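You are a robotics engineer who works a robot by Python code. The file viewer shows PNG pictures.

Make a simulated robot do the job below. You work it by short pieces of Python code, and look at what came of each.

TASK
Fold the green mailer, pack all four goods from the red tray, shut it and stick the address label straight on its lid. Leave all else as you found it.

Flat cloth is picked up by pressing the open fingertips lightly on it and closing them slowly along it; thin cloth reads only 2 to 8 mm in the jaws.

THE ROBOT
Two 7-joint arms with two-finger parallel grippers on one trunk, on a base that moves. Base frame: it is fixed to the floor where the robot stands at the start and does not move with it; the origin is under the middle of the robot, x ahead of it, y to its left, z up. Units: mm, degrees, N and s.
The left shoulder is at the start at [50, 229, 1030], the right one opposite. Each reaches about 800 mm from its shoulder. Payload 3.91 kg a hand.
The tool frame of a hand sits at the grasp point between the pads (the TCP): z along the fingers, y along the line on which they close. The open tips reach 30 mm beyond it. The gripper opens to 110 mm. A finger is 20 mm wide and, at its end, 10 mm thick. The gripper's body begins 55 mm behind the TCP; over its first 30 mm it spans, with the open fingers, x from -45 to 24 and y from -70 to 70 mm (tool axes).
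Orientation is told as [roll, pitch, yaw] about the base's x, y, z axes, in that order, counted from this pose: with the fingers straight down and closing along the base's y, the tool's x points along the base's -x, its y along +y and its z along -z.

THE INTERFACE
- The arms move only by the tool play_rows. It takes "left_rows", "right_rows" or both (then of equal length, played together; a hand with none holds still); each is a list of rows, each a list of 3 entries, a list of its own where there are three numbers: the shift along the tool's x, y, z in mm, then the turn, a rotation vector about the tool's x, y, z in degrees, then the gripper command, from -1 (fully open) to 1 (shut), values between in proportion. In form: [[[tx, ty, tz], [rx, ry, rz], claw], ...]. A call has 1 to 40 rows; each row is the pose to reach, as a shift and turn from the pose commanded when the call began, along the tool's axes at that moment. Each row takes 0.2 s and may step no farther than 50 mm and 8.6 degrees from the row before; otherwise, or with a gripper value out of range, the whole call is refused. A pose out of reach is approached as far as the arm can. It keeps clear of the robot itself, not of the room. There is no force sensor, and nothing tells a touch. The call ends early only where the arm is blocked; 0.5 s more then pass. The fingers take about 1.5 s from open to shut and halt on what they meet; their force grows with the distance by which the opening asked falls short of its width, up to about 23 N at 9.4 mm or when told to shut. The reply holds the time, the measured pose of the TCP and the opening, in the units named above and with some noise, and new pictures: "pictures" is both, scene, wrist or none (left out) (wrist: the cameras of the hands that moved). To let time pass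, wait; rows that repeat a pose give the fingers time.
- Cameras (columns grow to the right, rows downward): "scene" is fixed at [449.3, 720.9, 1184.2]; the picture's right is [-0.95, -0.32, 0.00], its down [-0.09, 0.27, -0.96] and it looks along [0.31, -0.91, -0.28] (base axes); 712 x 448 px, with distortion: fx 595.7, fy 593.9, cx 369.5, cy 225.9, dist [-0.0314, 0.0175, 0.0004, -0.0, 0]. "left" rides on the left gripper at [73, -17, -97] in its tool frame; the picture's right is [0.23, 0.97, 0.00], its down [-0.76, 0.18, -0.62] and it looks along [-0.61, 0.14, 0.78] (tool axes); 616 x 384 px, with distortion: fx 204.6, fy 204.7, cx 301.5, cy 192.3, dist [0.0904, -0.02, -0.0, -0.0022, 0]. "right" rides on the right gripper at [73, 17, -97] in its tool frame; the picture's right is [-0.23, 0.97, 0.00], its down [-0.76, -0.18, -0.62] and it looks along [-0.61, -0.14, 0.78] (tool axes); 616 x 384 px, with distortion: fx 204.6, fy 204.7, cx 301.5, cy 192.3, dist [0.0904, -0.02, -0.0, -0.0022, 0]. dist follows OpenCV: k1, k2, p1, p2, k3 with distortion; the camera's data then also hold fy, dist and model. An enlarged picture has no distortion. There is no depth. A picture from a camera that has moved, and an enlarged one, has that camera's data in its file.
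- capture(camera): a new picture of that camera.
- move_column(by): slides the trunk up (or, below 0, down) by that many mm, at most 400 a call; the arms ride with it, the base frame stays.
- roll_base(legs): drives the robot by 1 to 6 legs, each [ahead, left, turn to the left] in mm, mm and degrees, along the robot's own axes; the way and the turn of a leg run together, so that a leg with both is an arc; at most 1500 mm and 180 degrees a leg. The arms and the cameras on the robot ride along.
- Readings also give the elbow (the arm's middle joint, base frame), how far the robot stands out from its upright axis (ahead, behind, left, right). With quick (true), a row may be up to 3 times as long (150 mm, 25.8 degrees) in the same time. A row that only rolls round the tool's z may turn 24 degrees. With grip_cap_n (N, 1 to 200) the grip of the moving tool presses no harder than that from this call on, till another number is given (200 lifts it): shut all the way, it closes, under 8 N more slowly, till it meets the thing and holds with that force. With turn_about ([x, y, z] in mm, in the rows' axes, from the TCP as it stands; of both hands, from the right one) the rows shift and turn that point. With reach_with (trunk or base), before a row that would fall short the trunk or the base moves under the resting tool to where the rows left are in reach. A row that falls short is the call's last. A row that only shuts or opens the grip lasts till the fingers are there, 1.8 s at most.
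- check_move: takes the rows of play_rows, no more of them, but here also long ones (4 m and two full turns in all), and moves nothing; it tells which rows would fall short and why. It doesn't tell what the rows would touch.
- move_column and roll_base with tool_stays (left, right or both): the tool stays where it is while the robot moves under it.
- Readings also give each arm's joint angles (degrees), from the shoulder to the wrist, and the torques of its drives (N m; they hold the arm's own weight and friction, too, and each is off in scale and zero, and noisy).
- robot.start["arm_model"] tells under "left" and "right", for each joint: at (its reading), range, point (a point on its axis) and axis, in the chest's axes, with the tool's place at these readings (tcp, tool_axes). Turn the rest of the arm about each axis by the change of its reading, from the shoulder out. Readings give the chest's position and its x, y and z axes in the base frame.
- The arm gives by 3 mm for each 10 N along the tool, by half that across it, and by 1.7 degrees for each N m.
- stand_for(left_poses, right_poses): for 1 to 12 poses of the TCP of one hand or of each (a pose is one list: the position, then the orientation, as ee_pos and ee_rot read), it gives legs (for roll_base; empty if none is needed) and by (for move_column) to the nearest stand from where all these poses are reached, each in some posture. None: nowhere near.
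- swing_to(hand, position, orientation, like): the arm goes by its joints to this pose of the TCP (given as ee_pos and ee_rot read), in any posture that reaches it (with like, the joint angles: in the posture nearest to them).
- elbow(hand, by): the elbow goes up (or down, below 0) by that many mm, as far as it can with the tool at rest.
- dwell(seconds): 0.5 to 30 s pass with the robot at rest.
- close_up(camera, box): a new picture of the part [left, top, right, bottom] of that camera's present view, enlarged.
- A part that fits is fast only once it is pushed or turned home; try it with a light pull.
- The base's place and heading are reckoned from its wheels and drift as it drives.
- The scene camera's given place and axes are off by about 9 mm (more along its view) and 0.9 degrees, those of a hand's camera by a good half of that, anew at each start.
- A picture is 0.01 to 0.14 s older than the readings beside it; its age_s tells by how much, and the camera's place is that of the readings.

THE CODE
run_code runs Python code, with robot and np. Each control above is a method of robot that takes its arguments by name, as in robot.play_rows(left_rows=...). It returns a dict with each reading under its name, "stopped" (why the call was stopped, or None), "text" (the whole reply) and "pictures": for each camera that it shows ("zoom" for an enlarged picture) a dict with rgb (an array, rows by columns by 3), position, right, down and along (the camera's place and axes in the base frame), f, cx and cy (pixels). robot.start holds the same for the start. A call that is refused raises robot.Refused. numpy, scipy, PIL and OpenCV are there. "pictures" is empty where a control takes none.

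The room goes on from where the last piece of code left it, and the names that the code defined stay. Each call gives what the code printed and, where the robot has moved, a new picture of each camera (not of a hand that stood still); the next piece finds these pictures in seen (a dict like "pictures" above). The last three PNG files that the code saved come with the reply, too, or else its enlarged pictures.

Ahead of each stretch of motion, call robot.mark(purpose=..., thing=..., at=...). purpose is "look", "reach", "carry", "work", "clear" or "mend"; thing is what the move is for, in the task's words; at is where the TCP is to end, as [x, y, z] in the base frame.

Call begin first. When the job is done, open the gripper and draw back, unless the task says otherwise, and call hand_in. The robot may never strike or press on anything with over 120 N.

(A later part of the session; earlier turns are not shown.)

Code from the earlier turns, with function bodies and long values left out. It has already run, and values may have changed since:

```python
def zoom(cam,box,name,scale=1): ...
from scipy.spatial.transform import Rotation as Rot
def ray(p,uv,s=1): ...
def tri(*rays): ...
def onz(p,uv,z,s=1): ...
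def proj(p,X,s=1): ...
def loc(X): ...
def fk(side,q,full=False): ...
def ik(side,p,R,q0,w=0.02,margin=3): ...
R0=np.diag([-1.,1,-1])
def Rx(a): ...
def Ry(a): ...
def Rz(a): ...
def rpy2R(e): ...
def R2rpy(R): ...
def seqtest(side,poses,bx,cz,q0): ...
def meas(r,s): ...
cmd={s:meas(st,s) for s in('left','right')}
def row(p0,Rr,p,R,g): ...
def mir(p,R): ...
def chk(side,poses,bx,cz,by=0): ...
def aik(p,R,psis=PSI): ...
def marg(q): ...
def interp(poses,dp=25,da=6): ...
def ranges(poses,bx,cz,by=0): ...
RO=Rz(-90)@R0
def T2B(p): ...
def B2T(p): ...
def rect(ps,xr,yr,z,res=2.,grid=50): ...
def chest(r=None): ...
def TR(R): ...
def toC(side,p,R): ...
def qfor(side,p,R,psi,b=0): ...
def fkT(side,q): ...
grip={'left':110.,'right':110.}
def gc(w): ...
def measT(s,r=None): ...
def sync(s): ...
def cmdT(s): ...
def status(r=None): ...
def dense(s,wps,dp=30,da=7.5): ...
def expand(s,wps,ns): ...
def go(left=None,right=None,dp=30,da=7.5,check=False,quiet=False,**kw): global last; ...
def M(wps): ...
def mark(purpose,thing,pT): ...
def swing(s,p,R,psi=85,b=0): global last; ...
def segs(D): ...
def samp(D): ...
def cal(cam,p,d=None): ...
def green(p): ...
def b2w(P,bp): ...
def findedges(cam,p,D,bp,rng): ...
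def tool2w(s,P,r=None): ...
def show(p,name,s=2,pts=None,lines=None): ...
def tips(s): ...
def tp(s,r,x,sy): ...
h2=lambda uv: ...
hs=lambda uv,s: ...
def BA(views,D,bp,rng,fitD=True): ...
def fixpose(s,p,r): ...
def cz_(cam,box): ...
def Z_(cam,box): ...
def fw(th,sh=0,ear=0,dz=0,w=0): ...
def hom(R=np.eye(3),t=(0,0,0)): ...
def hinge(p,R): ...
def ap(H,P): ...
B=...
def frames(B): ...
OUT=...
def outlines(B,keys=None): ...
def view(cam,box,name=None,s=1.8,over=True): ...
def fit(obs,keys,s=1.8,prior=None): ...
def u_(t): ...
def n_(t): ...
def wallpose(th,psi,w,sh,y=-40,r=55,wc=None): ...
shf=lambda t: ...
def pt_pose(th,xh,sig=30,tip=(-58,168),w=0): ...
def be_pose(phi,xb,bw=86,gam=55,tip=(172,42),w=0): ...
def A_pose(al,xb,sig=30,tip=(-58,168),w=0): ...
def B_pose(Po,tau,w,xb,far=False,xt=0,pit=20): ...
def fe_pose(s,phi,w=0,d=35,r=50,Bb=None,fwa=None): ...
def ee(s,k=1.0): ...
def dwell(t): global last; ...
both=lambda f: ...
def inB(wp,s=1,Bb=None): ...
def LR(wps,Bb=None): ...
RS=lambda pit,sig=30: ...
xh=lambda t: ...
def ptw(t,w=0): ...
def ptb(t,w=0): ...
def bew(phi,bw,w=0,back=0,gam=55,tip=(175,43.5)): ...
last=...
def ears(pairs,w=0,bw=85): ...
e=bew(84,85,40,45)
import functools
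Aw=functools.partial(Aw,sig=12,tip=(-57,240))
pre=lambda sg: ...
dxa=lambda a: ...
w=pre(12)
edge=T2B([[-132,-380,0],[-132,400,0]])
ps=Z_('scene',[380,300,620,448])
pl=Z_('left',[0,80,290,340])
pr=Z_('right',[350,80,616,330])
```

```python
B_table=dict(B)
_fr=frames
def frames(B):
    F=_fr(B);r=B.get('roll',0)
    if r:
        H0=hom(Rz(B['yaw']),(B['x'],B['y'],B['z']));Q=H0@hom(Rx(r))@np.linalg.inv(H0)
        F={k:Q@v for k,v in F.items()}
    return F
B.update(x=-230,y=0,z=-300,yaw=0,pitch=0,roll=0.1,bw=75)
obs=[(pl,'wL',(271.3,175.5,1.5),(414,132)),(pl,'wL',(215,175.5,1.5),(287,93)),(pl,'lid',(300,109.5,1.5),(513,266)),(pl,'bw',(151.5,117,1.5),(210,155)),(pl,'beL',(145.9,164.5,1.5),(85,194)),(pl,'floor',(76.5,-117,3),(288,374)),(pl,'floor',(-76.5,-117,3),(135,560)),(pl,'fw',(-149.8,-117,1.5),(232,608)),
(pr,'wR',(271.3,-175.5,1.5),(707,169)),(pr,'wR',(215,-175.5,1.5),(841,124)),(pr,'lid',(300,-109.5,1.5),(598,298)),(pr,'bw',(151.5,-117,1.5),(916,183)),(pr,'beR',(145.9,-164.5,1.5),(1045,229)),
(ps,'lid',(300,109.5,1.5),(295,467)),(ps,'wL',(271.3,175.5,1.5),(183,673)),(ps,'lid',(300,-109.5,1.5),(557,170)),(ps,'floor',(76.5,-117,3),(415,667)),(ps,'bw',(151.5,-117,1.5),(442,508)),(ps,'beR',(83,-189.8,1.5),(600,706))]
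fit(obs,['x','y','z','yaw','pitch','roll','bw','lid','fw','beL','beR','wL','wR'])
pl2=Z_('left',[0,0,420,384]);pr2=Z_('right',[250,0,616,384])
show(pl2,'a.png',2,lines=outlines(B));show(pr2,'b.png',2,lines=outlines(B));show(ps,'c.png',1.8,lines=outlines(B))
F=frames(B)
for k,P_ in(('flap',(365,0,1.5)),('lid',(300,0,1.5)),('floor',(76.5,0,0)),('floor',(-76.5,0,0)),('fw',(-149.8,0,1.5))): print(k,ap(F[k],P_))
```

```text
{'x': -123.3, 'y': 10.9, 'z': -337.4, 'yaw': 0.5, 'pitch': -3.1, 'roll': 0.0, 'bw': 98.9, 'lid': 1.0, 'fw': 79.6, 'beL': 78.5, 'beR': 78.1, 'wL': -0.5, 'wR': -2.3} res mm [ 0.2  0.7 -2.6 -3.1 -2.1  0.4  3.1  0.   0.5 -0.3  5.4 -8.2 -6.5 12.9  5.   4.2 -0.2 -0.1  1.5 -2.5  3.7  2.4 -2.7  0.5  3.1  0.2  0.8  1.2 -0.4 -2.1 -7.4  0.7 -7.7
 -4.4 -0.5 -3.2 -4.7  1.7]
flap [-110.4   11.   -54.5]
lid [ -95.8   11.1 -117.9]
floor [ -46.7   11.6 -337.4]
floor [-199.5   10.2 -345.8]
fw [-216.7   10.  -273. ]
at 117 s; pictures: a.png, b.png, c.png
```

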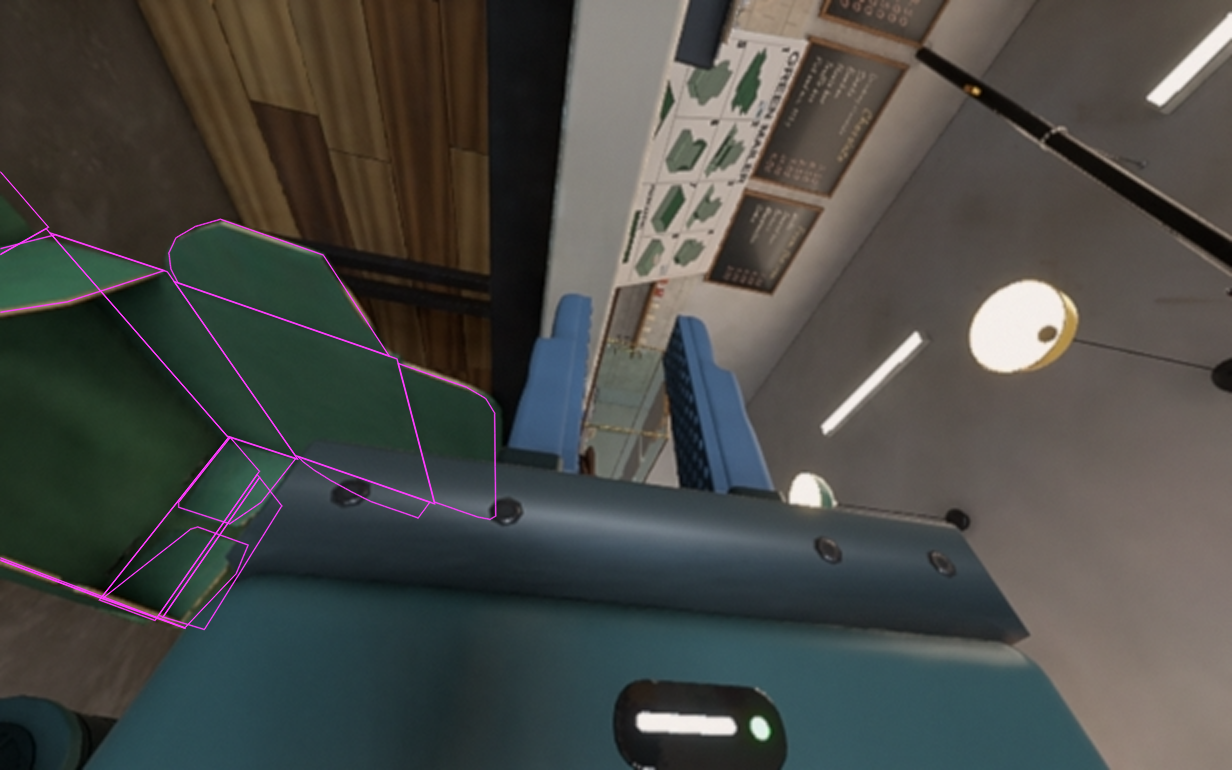

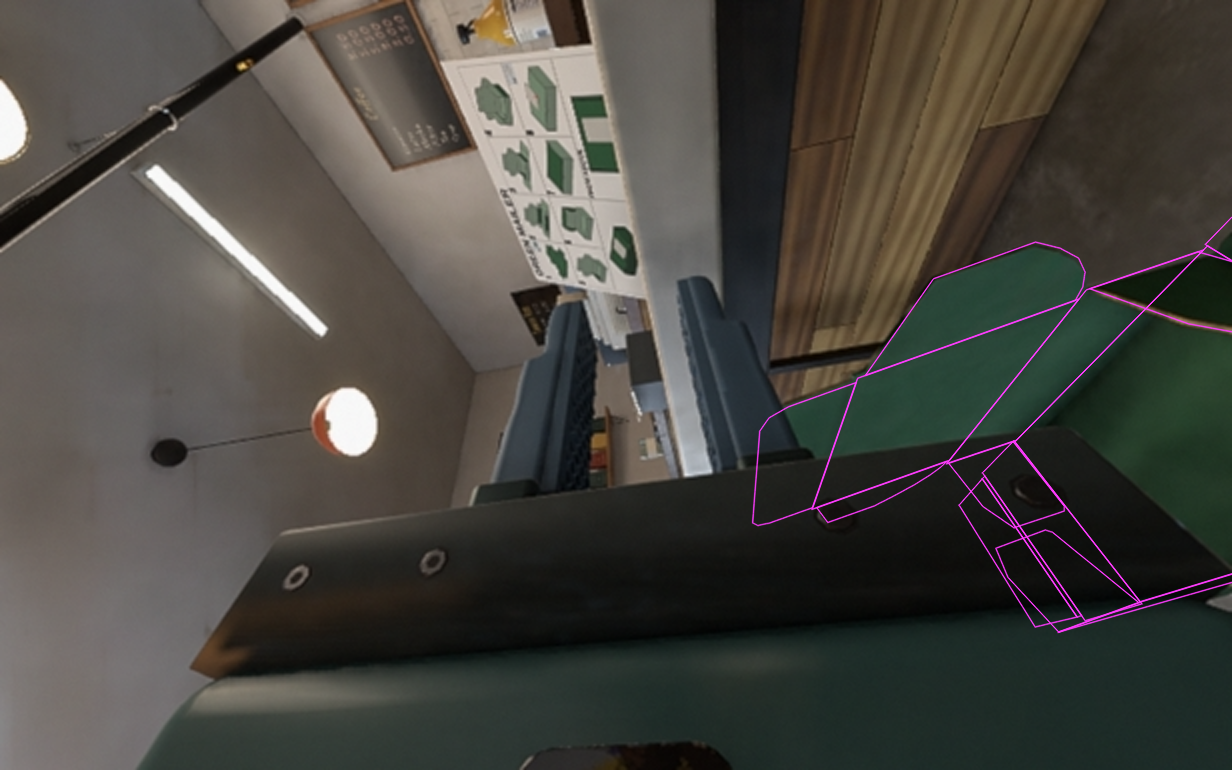

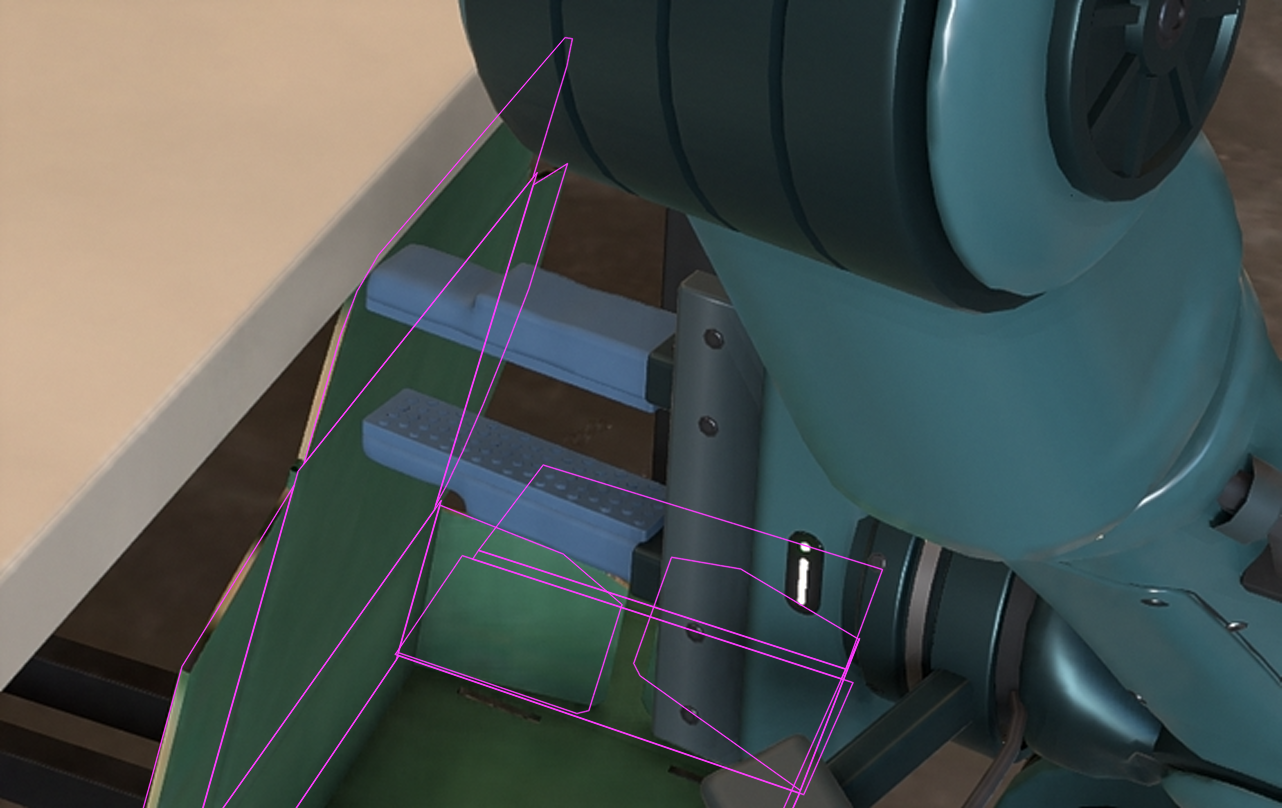

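```python
from matplotlib.path import Path as MPath
```

```text
Traceback (most recent call last):
  File "code53", line 2, in <module>
    from matplotlib.path import Path as MPath
ModuleNotFoundError: No module named 'matplotlib'
at 117 s; pictures: none, as the robot has not moved
```

```python
def boxpts(lo,hi,sp):
    g=[np.linspace(a,b,max(2,int(np.ceil((b-a)/sp))+1)) for a,b in zip(lo,hi)]
    P=np.stack(np.meshgrid(*g,indexing='ij'),-1).reshape(-1,3)
    return P[(np.isclose(P,lo)|np.isclose(P,hi)).any(1)]
_fing=np.r_[boxpts((-10,0,3),(10,10,30),3.4),boxpts((-10,0,-55),(10,15,3),5)]
_body=np.r_[boxpts((-22,-70,-70),(24,70,-55),8),boxpts((-45,-66,-105),(24,66,-62),9)]
_wr=np.array([[50*np.cos(a),50*np.sin(a),z] for a in np.radians(np.arange(0,360,15)) for z in range(-245,-104,12)])
def handparts(side,w):
    f=_fing+[0,w/2,0];cy=-19 if side=='left' else 19
    return {'f+':f,'f-':f*[1,-1,1],'body':_body,'cam':boxpts((60,cy-18,-128),(100,cy+18,-90),7),'wrist':_wr}
def polydist(P,poly):
    poly=np.array(poly,float);a=poly;b=np.roll(poly,-1,0);d=b-a
    t=np.clip((((P[:,None,:2]-a)*d).sum(2))/(d*d).sum(1),0,1);dd=np.linalg.norm(P[:,None,:2]-a-t[...,None]*d,axis=2).min(1)
    cr=d[:,0]*(P[:,None,1]-a[:,1])-d[:,1]*(P[:,None,0]-a[:,0]);ins=(cr>=0).all(1)|(cr<=0).all(1)
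    dd[ins]=0
    return np.hypot(dd,np.maximum(np.abs(P[:,2]-1.5)-1.5,0))
OBST={'table':((-132,-395,-25),(560,1000,0)),'apron':((-114,-380,-66),(-80,980,-25)),'disp':((185,232,0),(320,362,75)),'card':((378,-175,0),(480,200,230))}
def boxdist(P,lo,hi): return np.linalg.norm(np.maximum(np.maximum(np.array(lo)-P,P-np.array(hi)),0),axis=1)
def clear(side,wps,Bb=None,thr=10,skip=(),start=None,Bs=None):
    if start is None: p0,R0_=cmdT(side);w0=grip[side]
    else: p0,R0_,w0=start[:3]
    Fi={k:np.linalg.inv(v) for k,v in frames(Bb or B).items()};best={}
    for j,wp in enumerate(wps):
        p1,R1=np.array(wp[0],float),wp[1];w1=w0 if wp[2] is None else wp[2];rv=Rot.from_matrix(R1@R0_.T).as_rotvec()
        n=int(max(1,np.ceil((np.linalg.norm(p1-p0)+np.linalg.norm(rv)*100)/5))) if Bs is None else 1
        if Bs is not None: Fi={k:np.linalg.inv(v) for k,v in frames(Bs[j]).items()}
        for i in range(1,n+1):
            u=i/n;p=p0+(p1-p0)*u;R=Rot.from_rotvec(rv*u).as_matrix()@R0_
            for part,P in handparts(side,max(w0,w1) if w1>w0 else w0+(w1-w0)*u).items():
                X=P@R.T+p;c=X.mean(0);rad=np.linalg.norm(X-c,axis=1).max()
                for k in list(OUT)+list(OBST):
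                    if k in skip or (part,k) in skip: continue
                    if k in OUT:
                        if polydist(ap(Fi[k],c[None]),OUT[k])[0]>rad+thr: continue
                        d=polydist(ap(Fi[k],X),OUT[k]).min()
                    else: d=boxdist(X,*OBST[k]).min()
                    if d<thr and d<best.get((part,k),(1e9,))[0]: best[(part,k)]=(round(float(d),1),round(j+u,2))
        p0,R0_,w0=p1,R1,w1
    print(side,'clear:',best);return best
w=[inB(x,1,B_table) for x in pre(12)]
clear('left',w,B_table,start=inB(bew(84,85,40),1,B_table),thr=6);
```

```text
left clear: {('f+', 'beL'): (4.4, 0.3), ('f-', 's2L'): (0.0, 4.2)}
at 117 s; pictures: none, as the robot has not moved
```

```python
B.update(oL=-3,oR=-3)
def begrip(s,w=0,back=0,gam=68,tip=(167,45),Bb=None):
    H=frames(Bb or B)['beL' if s>0 else 'beR']
    # flat blank coordinates of the left ear: x along the wall's height, y along the ear
    zt=np.array([-np.sin(np.radians(gam)),-np.cos(np.radians(gam)),0]);xt=np.array([-np.cos(np.radians(gam)),np.sin(np.radians(gam)),0])
    R=np.c_[xt,np.cross(zt,xt),zt];p=np.array([76.5+tip[1],tip[0],1.5])-(30+back)*zt
    if s<0: p,R=mir(p,R)
    return (ap(H,p),H[:3,:3]@R,w)
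print(begrip(1)[0],begrip(1)[1],bew(78,99)[1])
def appr(s):
    w=[((-205,235,-45),Rz(-10)@Ry(-62)@Rz(-60)@R0,34),((-190,185,-130),Rz(-10)@Ry(-40)@Rz(-20)@R0,40)]
    if s<0: w=M(w)
    return w+[begrip(s,40,62)]
Lw,Rw=appr(1),appr(-1)
clear('left',Lw+[begrip(1,40)],thr=15);clear('right',Rw+[begrip(-1,40)],thr=15)
t=go(Lw+[begrip(1,40)],Rw+[begrip(-1,40)],check=True)
```

```text
[-121.8  140.1 -277.1] [[-0.8  0.2  0.6]
 [ 0.2  1.  -0.1]
 [-0.6  0.  -0.8]] [[-0.7  0.2  0.7]
 [ 0.2  1.  -0.1]
 [-0.7  0.  -0.7]]
left clear: {}
right clear: {}
check 20 left hand would fall short: row 7, 8, 9, 10, 11, 12, 13, 14, 15, 16, 17, 18, 19, 20 (row 7: the arm would meet the robot's body; short by 14.0 mm and 7.0 degrees; no clear posture reaches the last pose from here; it does with the base 0.0 mm ahead and -100.0 to the left; it does with the tool turned by [-4.0, 13.0, -5.0] degrees about the base axes; with reach_with the robot looks for a place from which the rows are in reach)
right hand would fall short: row 8, 9, 10, 11, 12, 13, 14, 15, 16, 17, 18, 19, 20 (row 8: the arm would meet the robot's body; short by 16.0 mm and 7.0 degrees; no clear posture reaches the last pose from here; it does with the base 0.0 mm ahead and 100.0 to the left; it does with the tool turned by [-1.0, 15.0, -1.0] degrees about the base axes; with reach_with the robot looks for a place from which the rows are in reach)
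at 117 s; pictures: scene
```

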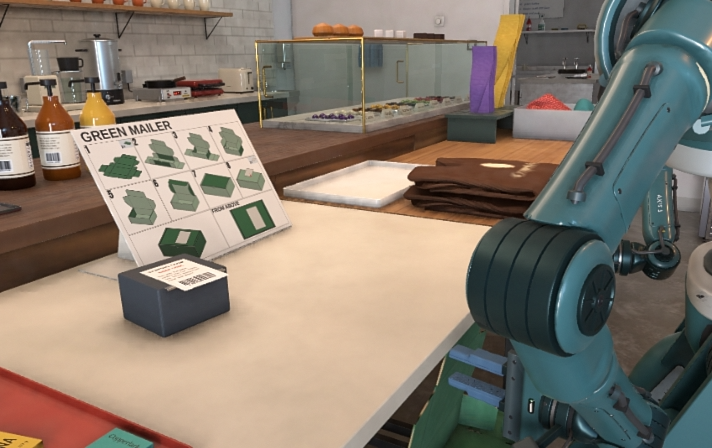

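```python
import io,contextlib
def qcheck(L=None,R=None):
    with contextlib.redirect_stdout(io.StringIO()): t=go(L,R,check=True)
    return t.split('\nat ')[0]
def short(t):
    import re
    return 'ok' if 'short' not in t else ' / '.join(l[:5]+re.search(r'row [\d, ]+',l).group(0)[:30]+re.search(r'\((row.*?degrees)',l).group(1) for l in t.split('\n') if 'short' in l)
for gam in(74,80,86):
    def appr(s):
        w=[((-190,250,-30),Rz(-10)@Ry(-50)@Rz(-70)@R0,34),((-175,225,-110),Rz(-10)@Ry(-22)@Rz(-40)@R0,40),((-160,175,-185),Rz(-10)@Ry(-20)@Rz(-10)@R0,40)]
        if s<0: w=M(w)
        return w+[begrip(s,40,50,gam)]
    Lw,Rw=appr(1)+[begrip(1,40,0,gam)],appr(-1)+[begrip(-1,40,0,gam)]
    print(gam,dense('left',Lw),short(qcheck(Lw,Rw)));clear('left',Lw,thr=15)
```

```text
74 [6, 6, 5, 2, 2] left row 17, 18, 19, 20, 21, 22, 23row 17: the arm would meet the robot's body; short by 5.0 mm and 1.0 degrees / rightrow 18, 19, 20, 21, 22, 23 row 18: the arm would meet the robot's body; short by 15.0 mm and 5.0 degrees
left clear: {('f+', 'table'): (14.9, 1.03), ('body', 'table'): (0.0, 1.88), ('body', 'apron'): (5.2, 2.52)}
80 [6, 6, 5, 3, 2] left row 17, 18, 19, 20, 21, 22, 23row 17: the arm would meet the robot's body; short by 5.0 mm and 1.0 degrees / rightrow 18, 19, 20, 21, 22, 23 row 18: the arm would meet the robot's body; short by 15.0 mm and 5.0 degrees
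left clear: {('f+', 'table'): (14.9, 1.03), ('body', 'table'): (0.0, 1.88), ('body', 'apron'): (5.2, 2.52), ('body', 'wL'): (7.9, 5.0)}
86 [6, 6, 5, 3, 2] left row 17, 18, 19, 20, 21, 22, 23row 17: the arm would meet the robot's body; short by 5.0 mm and 1.0 degrees / rightrow 18, 19, 20, 21, 22, 23 row 18: the arm would meet the robot's body; short by 15.0 mm and 5.0 degrees
left clear: {('f+', 'table'): (14.9, 1.03), ('body', 'table'): (0.0, 1.88), ('body', 'apron'): (5.2, 2.52), ('wrist', 'table'): (0.4, 4.3), ('body', 'wL'): (0.0, 4.8), ('wrist', 'apron'): (6.5, 4.7), ('body', 'lid'): (11.0, 5.0), ('wrist', 'flap'): (12.4, 4.6), ('wrist', 'lid'): (10.6, 5.0), ('wrist', 'wL'): (5.6, 5.0)}
at 117 s; pictures: scene
```

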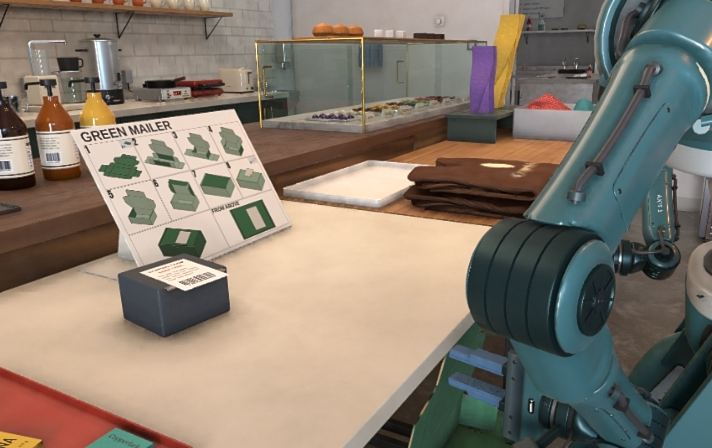

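```python
import re
def probe(side,wps):
    rows=[row(*cmd[side],T2B(p),TR(R),0) for p,R in wps]
    t=robot.check_move(**{side+'_rows':rows})['text'].split('\nat ')[0]
    if 'short' not in t: return '  ok  '
    k='B' if 'body' in t else 'J';k+='p' if 'another posture' in t else ' '
    return k+'%4d'%float(re.search(r'short by ([\d.]+)',t).group(1))
for nm,Rr in(('cam to robot',R0),('cam out',RO)):
  for z in(-120,-200,-270):
    print(nm,'z',z)
    for y in(60,140,200,260):
        print('  y',y,[probe('left',[((-100,300,-60),Ry(-20)@RO),((-60,y,z),Rr),((x,y,z),Rr)]) for x in(-80,-120,-160,-200,-240,-280)])
```

```text
cam to robot z -120
  y 60 ['  ok  ', '  ok  ', '  ok  ', '  ok  ', '  ok  ', 'B   39']
  y 140 ['  ok  ', '  ok  ', '  ok  ', '  ok  ', '  ok  ', 'B   39']
  y 200 ['  ok  ', '  ok  ', '  ok  ', '  ok  ', '  ok  ', 'B   31']
  y 260 ['  ok  ', '  ok  ', '  ok  ', '  ok  ', '  ok  ', '  ok  ']
cam to robot z -200
  y 60 ['  ok  ', '  ok  ', '  ok  ', 'B   17', 'B   58', 'B   98']
  y 140 ['  ok  ', '  ok  ', '  ok  ', 'B   17', 'B   58', 'B   98']
  y 200 ['  ok  ', '  ok  ', '  ok  ', 'B   17', 'B   58', 'B   98']
  y 260 ['  ok  ', '  ok  ', '  ok  ', '  ok  ', '  ok  ', '  ok  ']
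cam to robot z -270
  y 60 ['  ok  ', '  ok  ', '  ok  ', 'B   17', 'B   58', 'B   98']
  y 140 ['  ok  ', '  ok  ', '  ok  ', 'B   17', 'B   58', 'B   98']
  y 200 ['  ok  ', '  ok  ', '  ok  ', 'B   17', 'B   58', 'B   98']
  y 260 ['  ok  ', '  ok  ', '  ok  ', '  ok  ', '  ok  ', '  ok  ']
cam out z -120
  y 60 ['  ok  ', '  ok  ', '  ok  ', '  ok  ', 'B   14', 'B   54']
  y 140 ['  ok  ', '  ok  ', '  ok  ', '  ok  ', 'B   15', 'B   55']
  y 200 ['  ok  ', '  ok  ', '  ok  ', '  ok  ', 'B   13', 'B   54']
  y 260 ['  ok  ', '  ok  ', '  ok  ', '  ok  ', '  ok  ', '  ok  ']
cam out z -200
  y 60 ['  ok  ', '  ok  ', '  ok  ', '  ok  ', 'B   37', 'B   77']
  y 140 ['  ok  ', '  ok  ', '  ok  ', '  ok  ', 'B   37', 'B   76']
  y 200 ['  ok  ', '  ok  ', '  ok  ', '  ok  ', 'B   35', 'B   76']
  y 260 ['  ok  ', '  ok  ', '  ok  ', '  ok  ', '  ok  ', '  ok  ']
cam out z -270
  y 60 ['  ok  ', '  ok  ', '  ok  ', '  ok  ', 'B   40', 'B   81']
  y 140 ['  ok  ', '  ok  ', '  ok  ', '  ok  ', 'B   44', 'B   82']
  y 200 ['  ok  ', '  ok  ', '  ok  ', 'B    5', 'B   44', 'B   83']
  y 260 ['  ok  ', '  ok  ', '  ok  ', '  ok  ', '  ok  ', '  ok  ']
at 117 s; pictures: scene
```

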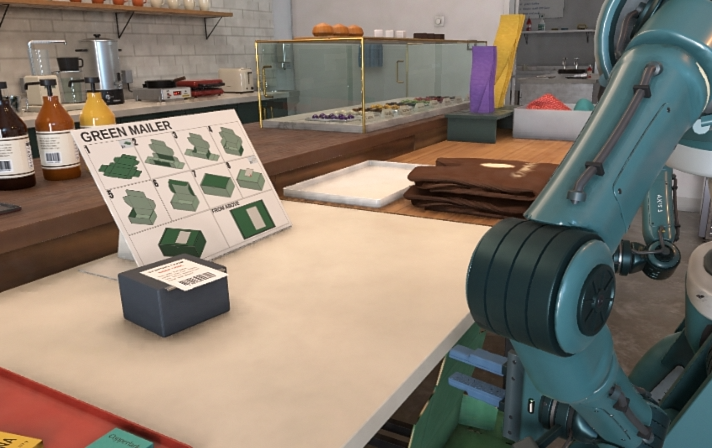

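```python
def tipw(tip,R,w): return (np.array(tip,float)-30*R[:,2],R,w)
GAM=77
def appr(s):
    w=[tipw((-178,265,-60),Rz(-8)@Ry(-52)@Rz(-80)@R0,32),tipw((-188,280,-170),Rz(-8)@Ry(-26)@Rz(-42)@R0,38),tipw((-145,262,-242),Rz(-10)@Ry(-23)@Rz(-4)@R0,40)]
    if s<0: w=M(w);w=[(p+[0,14,0],R,g) for p,R,g in w]
    p,R,g=begrip(s,40,0,GAM,(170,46))
    return w+[(p+[-12,0,52],R,g)]
Lw,Rw=appr(1),appr(-1);gl,gr=begrip(1,40,0,GAM,(170,46)),begrip(-1,40,0,GAM,(170,46))
print(dense('left',Lw),short(qcheck(Lw+[gl],Rw+[gr])));clear('left',Lw+[gl],thr=20);clear('right',Rw+[gr],thr=20)
for wp in Lw+[gl]:
    o=[]
    for psi in(70,95,120):
        t,Rt,pts=fkT('left',qfor('left',wp[0],wp[1],psi));seg=np.linspace(pts[3],pts[5],30)
        o.append((psi,int(boxdist(seg,*OBST['table']).min()),pts[3].round().astype(int).tolist()))
    print(wp[0]+30*wp[1][:,2],pts[5].round(),o)
```

```text
[6, 7, 5, 5] ok
left clear: {('body', 'wL'): (16.1, 5.0), ('f+', 'beL'): (18.5, 5.0), ('f-', 'beL'): (18.5, 5.0)}
right clear: {('f+', 'feR'): (19.9, 3.75), ('body', 'wR'): (17.6, 4.55), ('f+', 'beR'): (18.5, 5.0), ('f-', 'beR'): (18.4, 4.64)}
[-178.  265.  -60.] [-350.  289.   75.] [(70, 230, [-517, 475, 242]), (95, 230, [-415, 514, 264]), (120, 230, [-305, 506, 279])]
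[-188.  280. -170.] [-283.  293.   28.] [(70, 154, [-456, 468, 202]), (95, 153, [-364, 496, 235]), (120, 153, [-267, 481, 262])]
[-145.  262. -242.] [-230.  277.  -39.] [(70, 98, [-393, 433, 159]), (95, 98, [-316, 451, 190]), (120, 98, [-239, 432, 218])]
[-120.4  138.6 -249.7] [-212.  148.  -50.] [(70, 84, [-323, 365, 126]), (95, 83, [-251, 363, 156]), (120, 74, [-188, 329, 189])]
[-108.4  138.6 -301.7] [-200.  148. -102.] [(70, 96, [-315, 325, 112]), (95, 84, [-259, 324, 134]), (120, 71, [-210, 298, 158])]
at 117 s; pictures: scene
```

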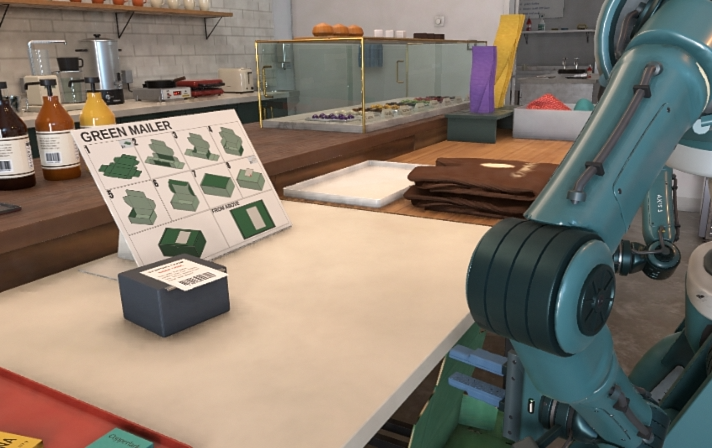

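```python
mark('mend','green mailer',gl[0])
go(Lw[:3],Rw[:3])
print(B2T(last['left_elbow']),B2T(last['right_elbow']))
pl,_=view('left',[0,0,400,280],'a.png');pr,_=view('right',[216,0,616,280],'b.png')
```

```text
NOTE ["left joints allow a turn about the tool's z of: [300.0, -200.0]", "right joints allow a turn about the tool's z of: [200.0, -300.0]"]
left T [-158.6  265.4 -211.8] err [-2.1  1.4  2.6] rot [-0.1 -0.1  0. ] gap 40.1 q [  28.   48. -100.   87.   -6.  -36.   88.]
right T [-154.7 -250.6 -216.3] err [ 1.9 -0.5 -1.9] rot [ 0.2  0.1 -0.3] gap 40.0 q [  29.   46. -101.   86.   -4.  -35.   88.]
t 120.7 chest [-449.8    4.1  398.9] stopped None
[-294.3  452.4  200.4] [-292.7 -436.   196. ]
at 121 s; pictures: scene, right, left, a.png, b.png
```

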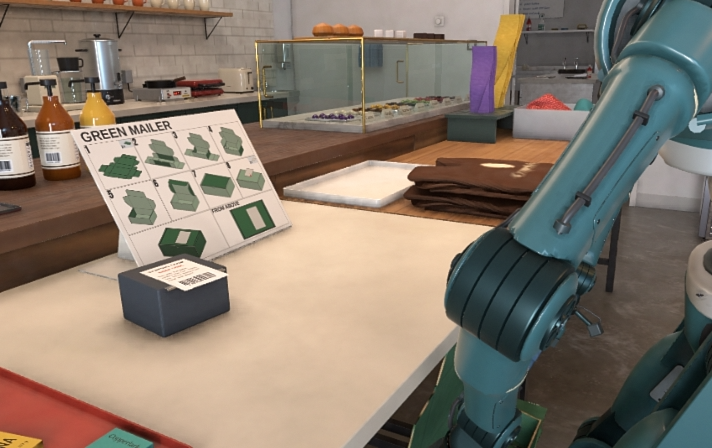

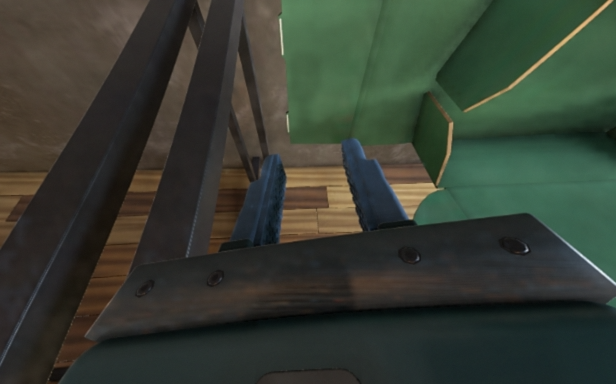

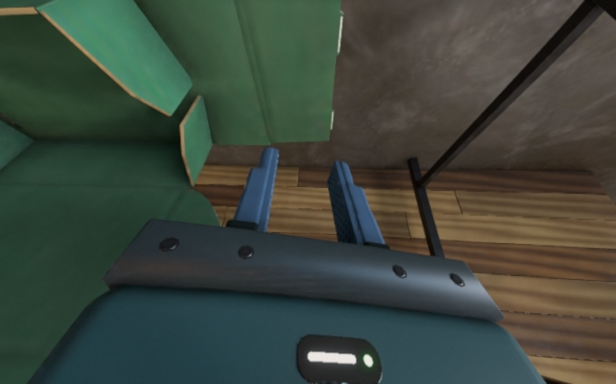

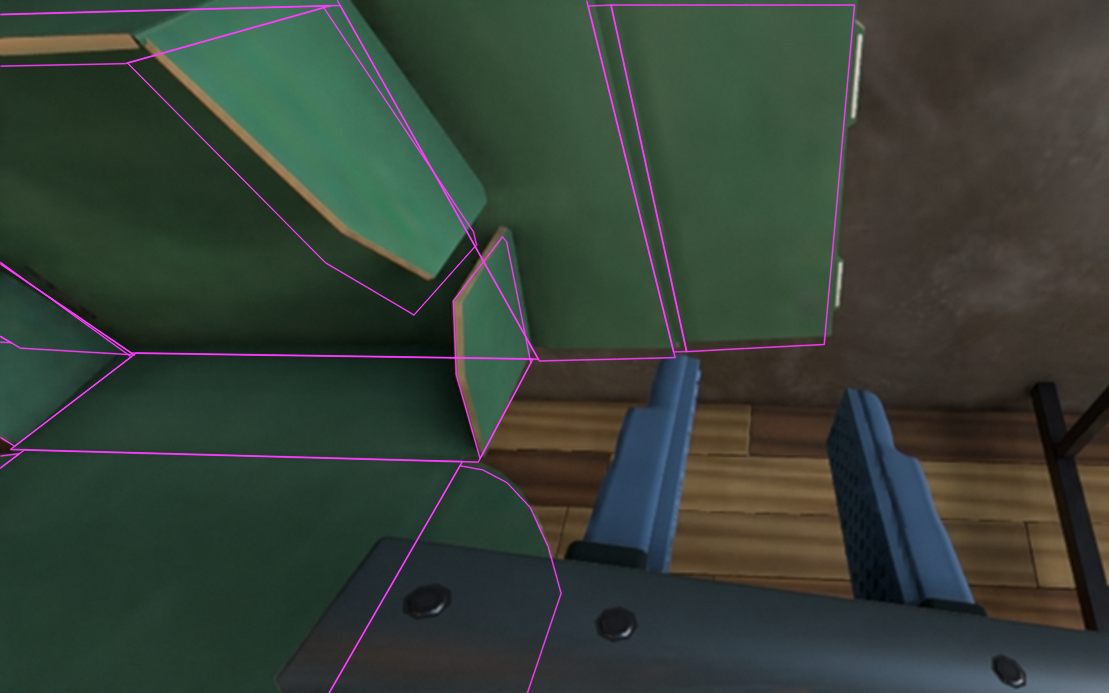

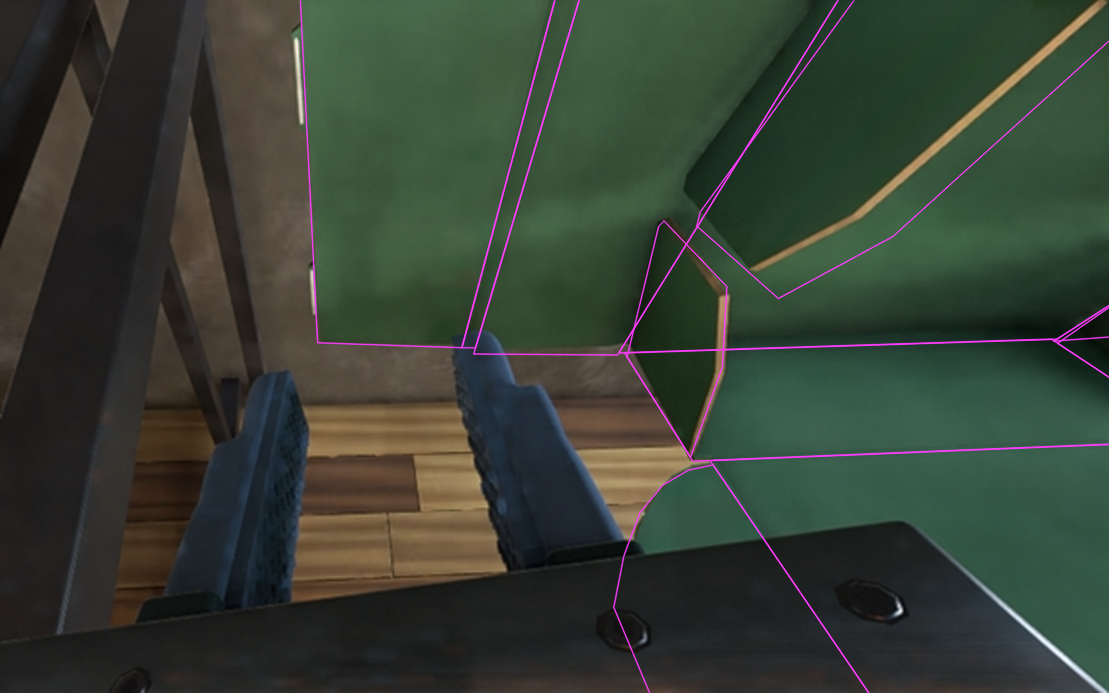

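```python
obs=[(pl,'fw',(-149.8,117,1.5),(141,41)),(pl,'feL',(-145.9,164.5,1.5),(345,231)),(pl,'feL',(-132.9,189.8,1.5),(431,276)),(pl,'feL',(-83,189.8,1.5),(486,200)),(pl,'beL',(132.9,189.8,1.5),(458,302)),(pl,'beL',(145.9,164.5,1.5),(461,374)),(pl,'bw',(151.5,117,1.5),(478,458)),(pl,'s2L',(70.9,275.5,3),(832,335)),(pl,'floor',(76.5,120,3),(537,347)),(pl,'beL',(83,189.8,1.5),(505,228)),
(pr,'feR',(-145.9,-164.5,1.5),(857,215)),(pr,'feR',(-132.9,-189.8,1.5),(752,268)),(pr,'feR',(-83,-189.8,1.5),(684,187)),(pr,'beR',(132.9,-189.8,1.5),(724,298)),(pr,'beR',(145.9,-164.5,1.5),(720,372)),(pr,'bw',(151.5,-117,1.5),(692,457)),(pr,'s2R',(70.9,-275.5,3),(318,342)),(pr,'floor',(76.5,-120,3),(622,345)),
(ps,'lid',(300,109.5,1.5),(295,467)),(ps,'wL',(271.3,175.5,1.5),(183,673)),(ps,'floor',(76.5,-117,3),(415,667)),(ps,'bw',(151.5,-117,1.5),(442,508)),(ps,'beR',(83,-189.8,1.5),(600,706))]
fit(obs,['x','y','z','yaw','pitch','roll','bw','lid','fw','beL','beR','feL','feR','oL','oR'])
gl,gr=begrip(1,40,0,GAM,(168,46)),begrip(-1,40,0,GAM,(168,46))
Lw=[(gl[0]+[-12,0,52],gl[1],40),gl+(4,)];Rw=[(gr[0]+[-12,0,52],gr[1],40),gr+(4,)]
ee('left',.7);ee('right',.7)
t=qcheck(Lw,Rw);print(short(t));a=clear('left',Lw,thr=15);b=clear('right',Rw,thr=15)
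if 'short' not in t and min([v[0] for v in list(a.values())+list(b.values())]+[99])>8:
    mark('mend','green mailer',gl[0]);go(Lw,Rw)
    print(B2T(last['left_elbow']),B2T(last['right_elbow']))
    pl,_=view('left',[150,0,450,240],'a.png');pr,_=view('right',[166,0,466,240],'b.png')
```

```text
{'x': -130.4, 'y': 11.3, 'z': -339.8, 'yaw': 1.3, 'pitch': -5.8, 'roll': 0.1, 'bw': 91.4, 'lid': 4.6, 'fw': 88.2, 'beL': 73.9, 'beR': 75.5, 'feL': 74.5, 'feR': 75.1, 'oL': -1.4, 'oR': -1.2} res mm [-0.2  0.   0.3 -0.3  0.5  0.5 -0.4  0.7  0.4 -0.  -0.3  0.7  0.1 -0.6 -1.9  0.1 -1.8 -0.1 -0.1 -0.7 -0.8 -0.7 -0.2 -0.2  0.6  1.1  0.3 -2.2 -0.  -0.2  0.5  0.6  0.8
 -0.   2.1 -1.1 -0.2  1.6 -0.1 -1.1 -2.7  0.5 -1.7 -1.2  1.5 -1.5]
ok
left clear: {('body', 'wL'): (6.0, 2.0)}
right clear: {('wrist', 'table'): (11.5, 1.0), ('body', 'wR'): (8.9, 2.0), ('wrist', 'apron'): (14.9, 1.0)}
at 121 s; pictures: scene
```

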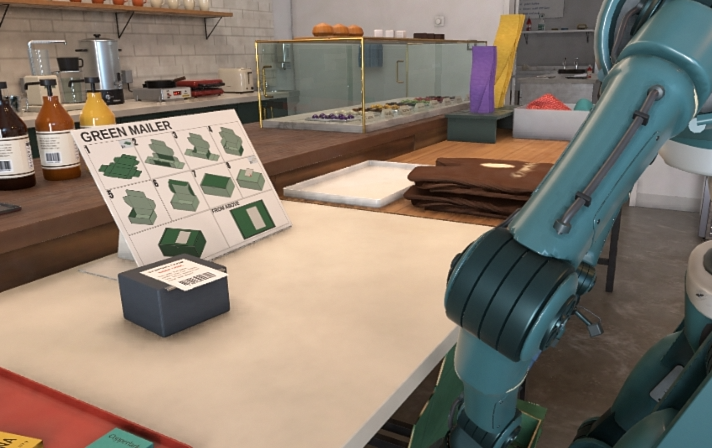

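```python
GAM=72
gl,gr=begrip(1,40,0,GAM,(169,46)),begrip(-1,40,0,GAM,(169,46))
Lw=[(gl[0]+[-10,0,52],gl[1],40),gl+(4,)];Rw=[(gr[0]+[-10,0,52],gr[1],40),gr+(4,)]
t=qcheck(Lw,Rw);print(short(t));a=clear('left',Lw,thr=15);b=clear('right',Rw,thr=15)
if 'short' not in t and min([v[0] for v in list(a.values())+list(b.values())]+[99])>8:
    mark('mend','green mailer',gl[0]);go(Lw,Rw)
    print(B2T(last['left_elbow']),B2T(last['right_elbow']))
    pl,_=view('left',[150,0,450,240],'a.png');pr,_=view('right',[166,0,466,240],'b.png')
```

```text
ok
left clear: {('body', 'wL'): (14.8, 1.18)}
right clear: {}
NOTE ["left joints allow a turn about the tool's z of: [300.0, -100.0]", "right joints allow a turn about the tool's z of: [100.0, -300.0]"]
left T [-124.   144.7 -273.4] err [ 0.6 -0.5 -1.9] rot [ 0.1 -0.   0. ] gap 40.1 q [ 26.  23. -98.  63.  -5. -36.  88.]
right T [-119.4 -119.5 -272.1] err [-0.3  1.5 -0. ] rot [-0.3  0.1 -0.4] gap 40.0 q [  27.   20. -100.   61.   -3.  -36.   87.]
t 122.9 chest [-449.6    4.1  399. ] stopped None
[-272.1  333.8  128.7] [-269.  -313.5  132.1]
at 123 s; pictures: scene, right, left, a.png, b.png
```

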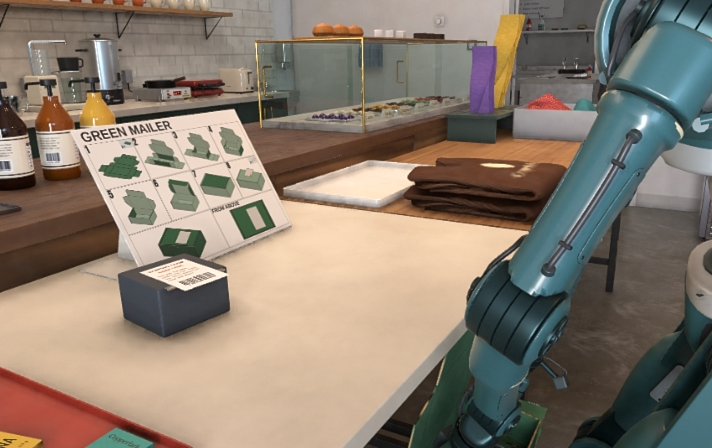

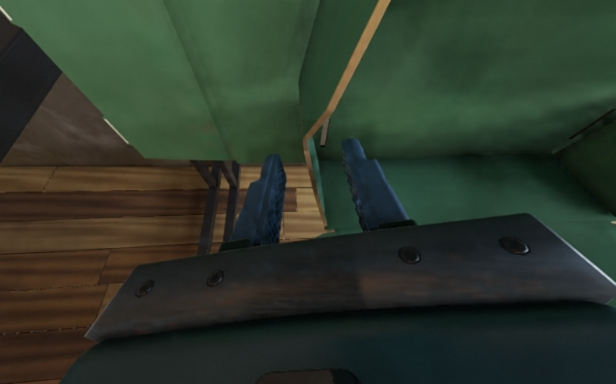

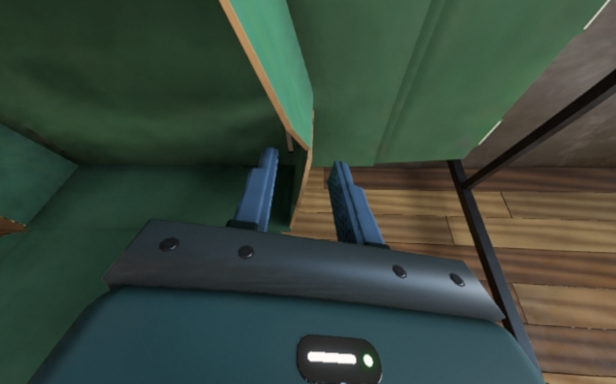

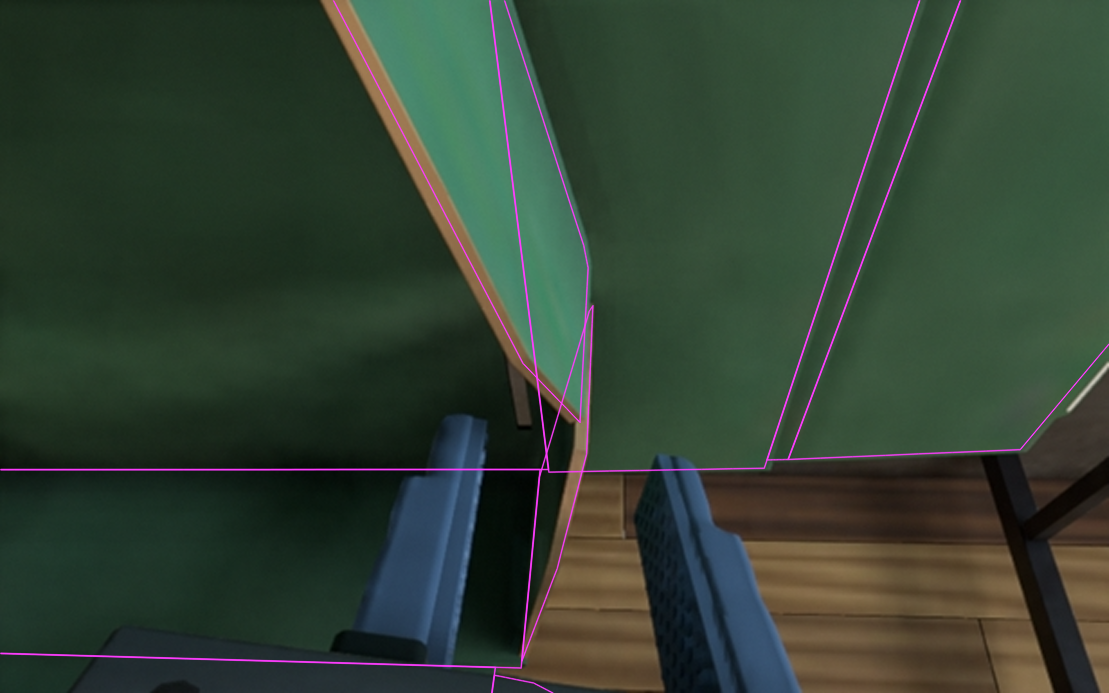

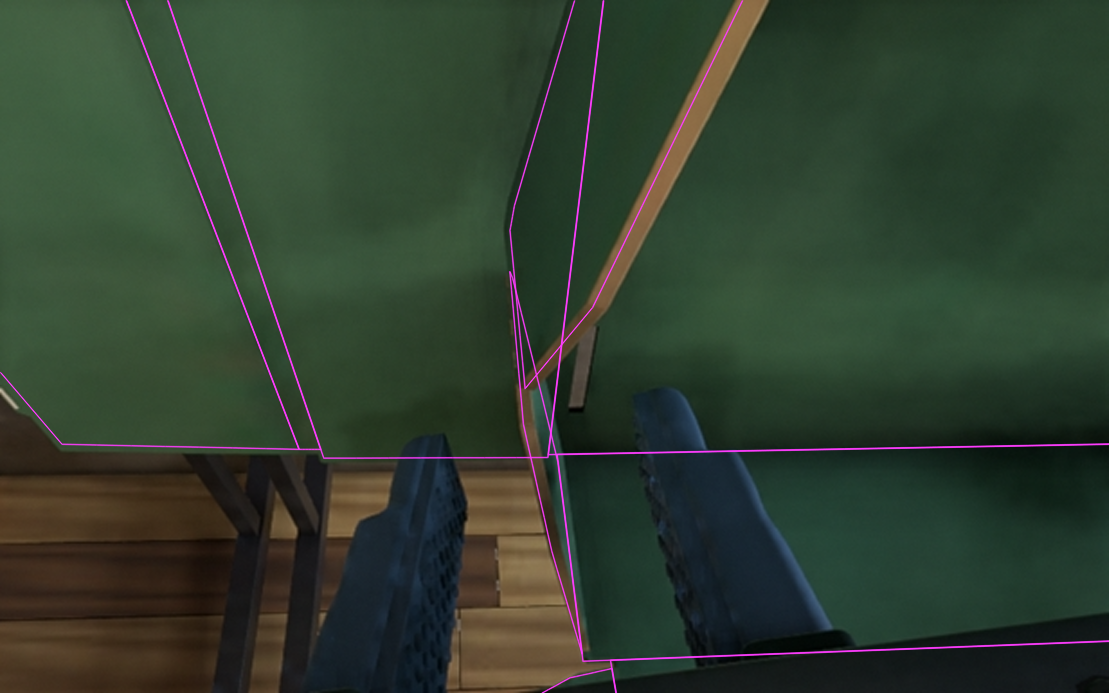

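```python
mark('mend','green mailer',gl[0])
go([gl[:2]+(0,)],[gr[:2]+(0,)])
if 1<last['left_finger_gap']<4 and 1<last['right_finger_gap']<4:
    before={s:(cmd[s][0].copy(),meas(last,s)[0]) for s in cmd};c0=np.array(last['robot x, y, heading'])
    mark('mend','green mailer',gl[0]+[-160,0,0])
    last=robot.roll_base(legs=[[-160,0,0]]);print(last['stopped'],last['robot x, y, heading'],c0)
    for s in cmd: sync(s)
    status()
    B['x']+=measT('left')[0][0]/2+measT('right')[0][0]/2-(gl[0][0]+gr[0][0])/2
    pl,_=view('left',[0,0,616,300],'a.png');ps,_=view('scene',[400,240,712,448],'b.png')
```

```text
NOTE ["left joints allow a turn about the tool's z of: [300.0, -100.0]", "right joints allow a turn about the tool's z of: [100.0, -300.0]"]
left T [-122.8  145.4 -273.6] err [ 1.8  0.2 -2.1] rot [-0.   0.1 -0. ] gap 2.0 q [ 26.  23. -98.  63.  -5. -36.  88.]
right T [-118.9 -120.4 -272.3] err [ 0.1  0.6 -0.2] rot [-0.2  0.   0.2] gap 2.2 q [  27.   20. -100.   61.   -3.  -36.   86.]
t 123.8 chest [-449.5    4.   399. ] stopped None
None [96.9, -109.4, -10.4] [ 244.3 -132.4  -10.3]
left T [-278.1  146.7 -273.1] err [0. 0. 0.] rot [0. 0. 0.] gap 2.0 q [ 26.  23. -98.  63.  -5. -36.  88.]
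right T [-272.7 -119.2 -272.9] err [0. 0. 0.] rot [0. 0. 0.] gap 2.2 q [  27.   20. -100.   61.   -3.  -36.   86.]
t 125.4 chest [-604.     6.6  399.3] stopped None
at 125 s; pictures: scene, right, left, a.png, b.png
```

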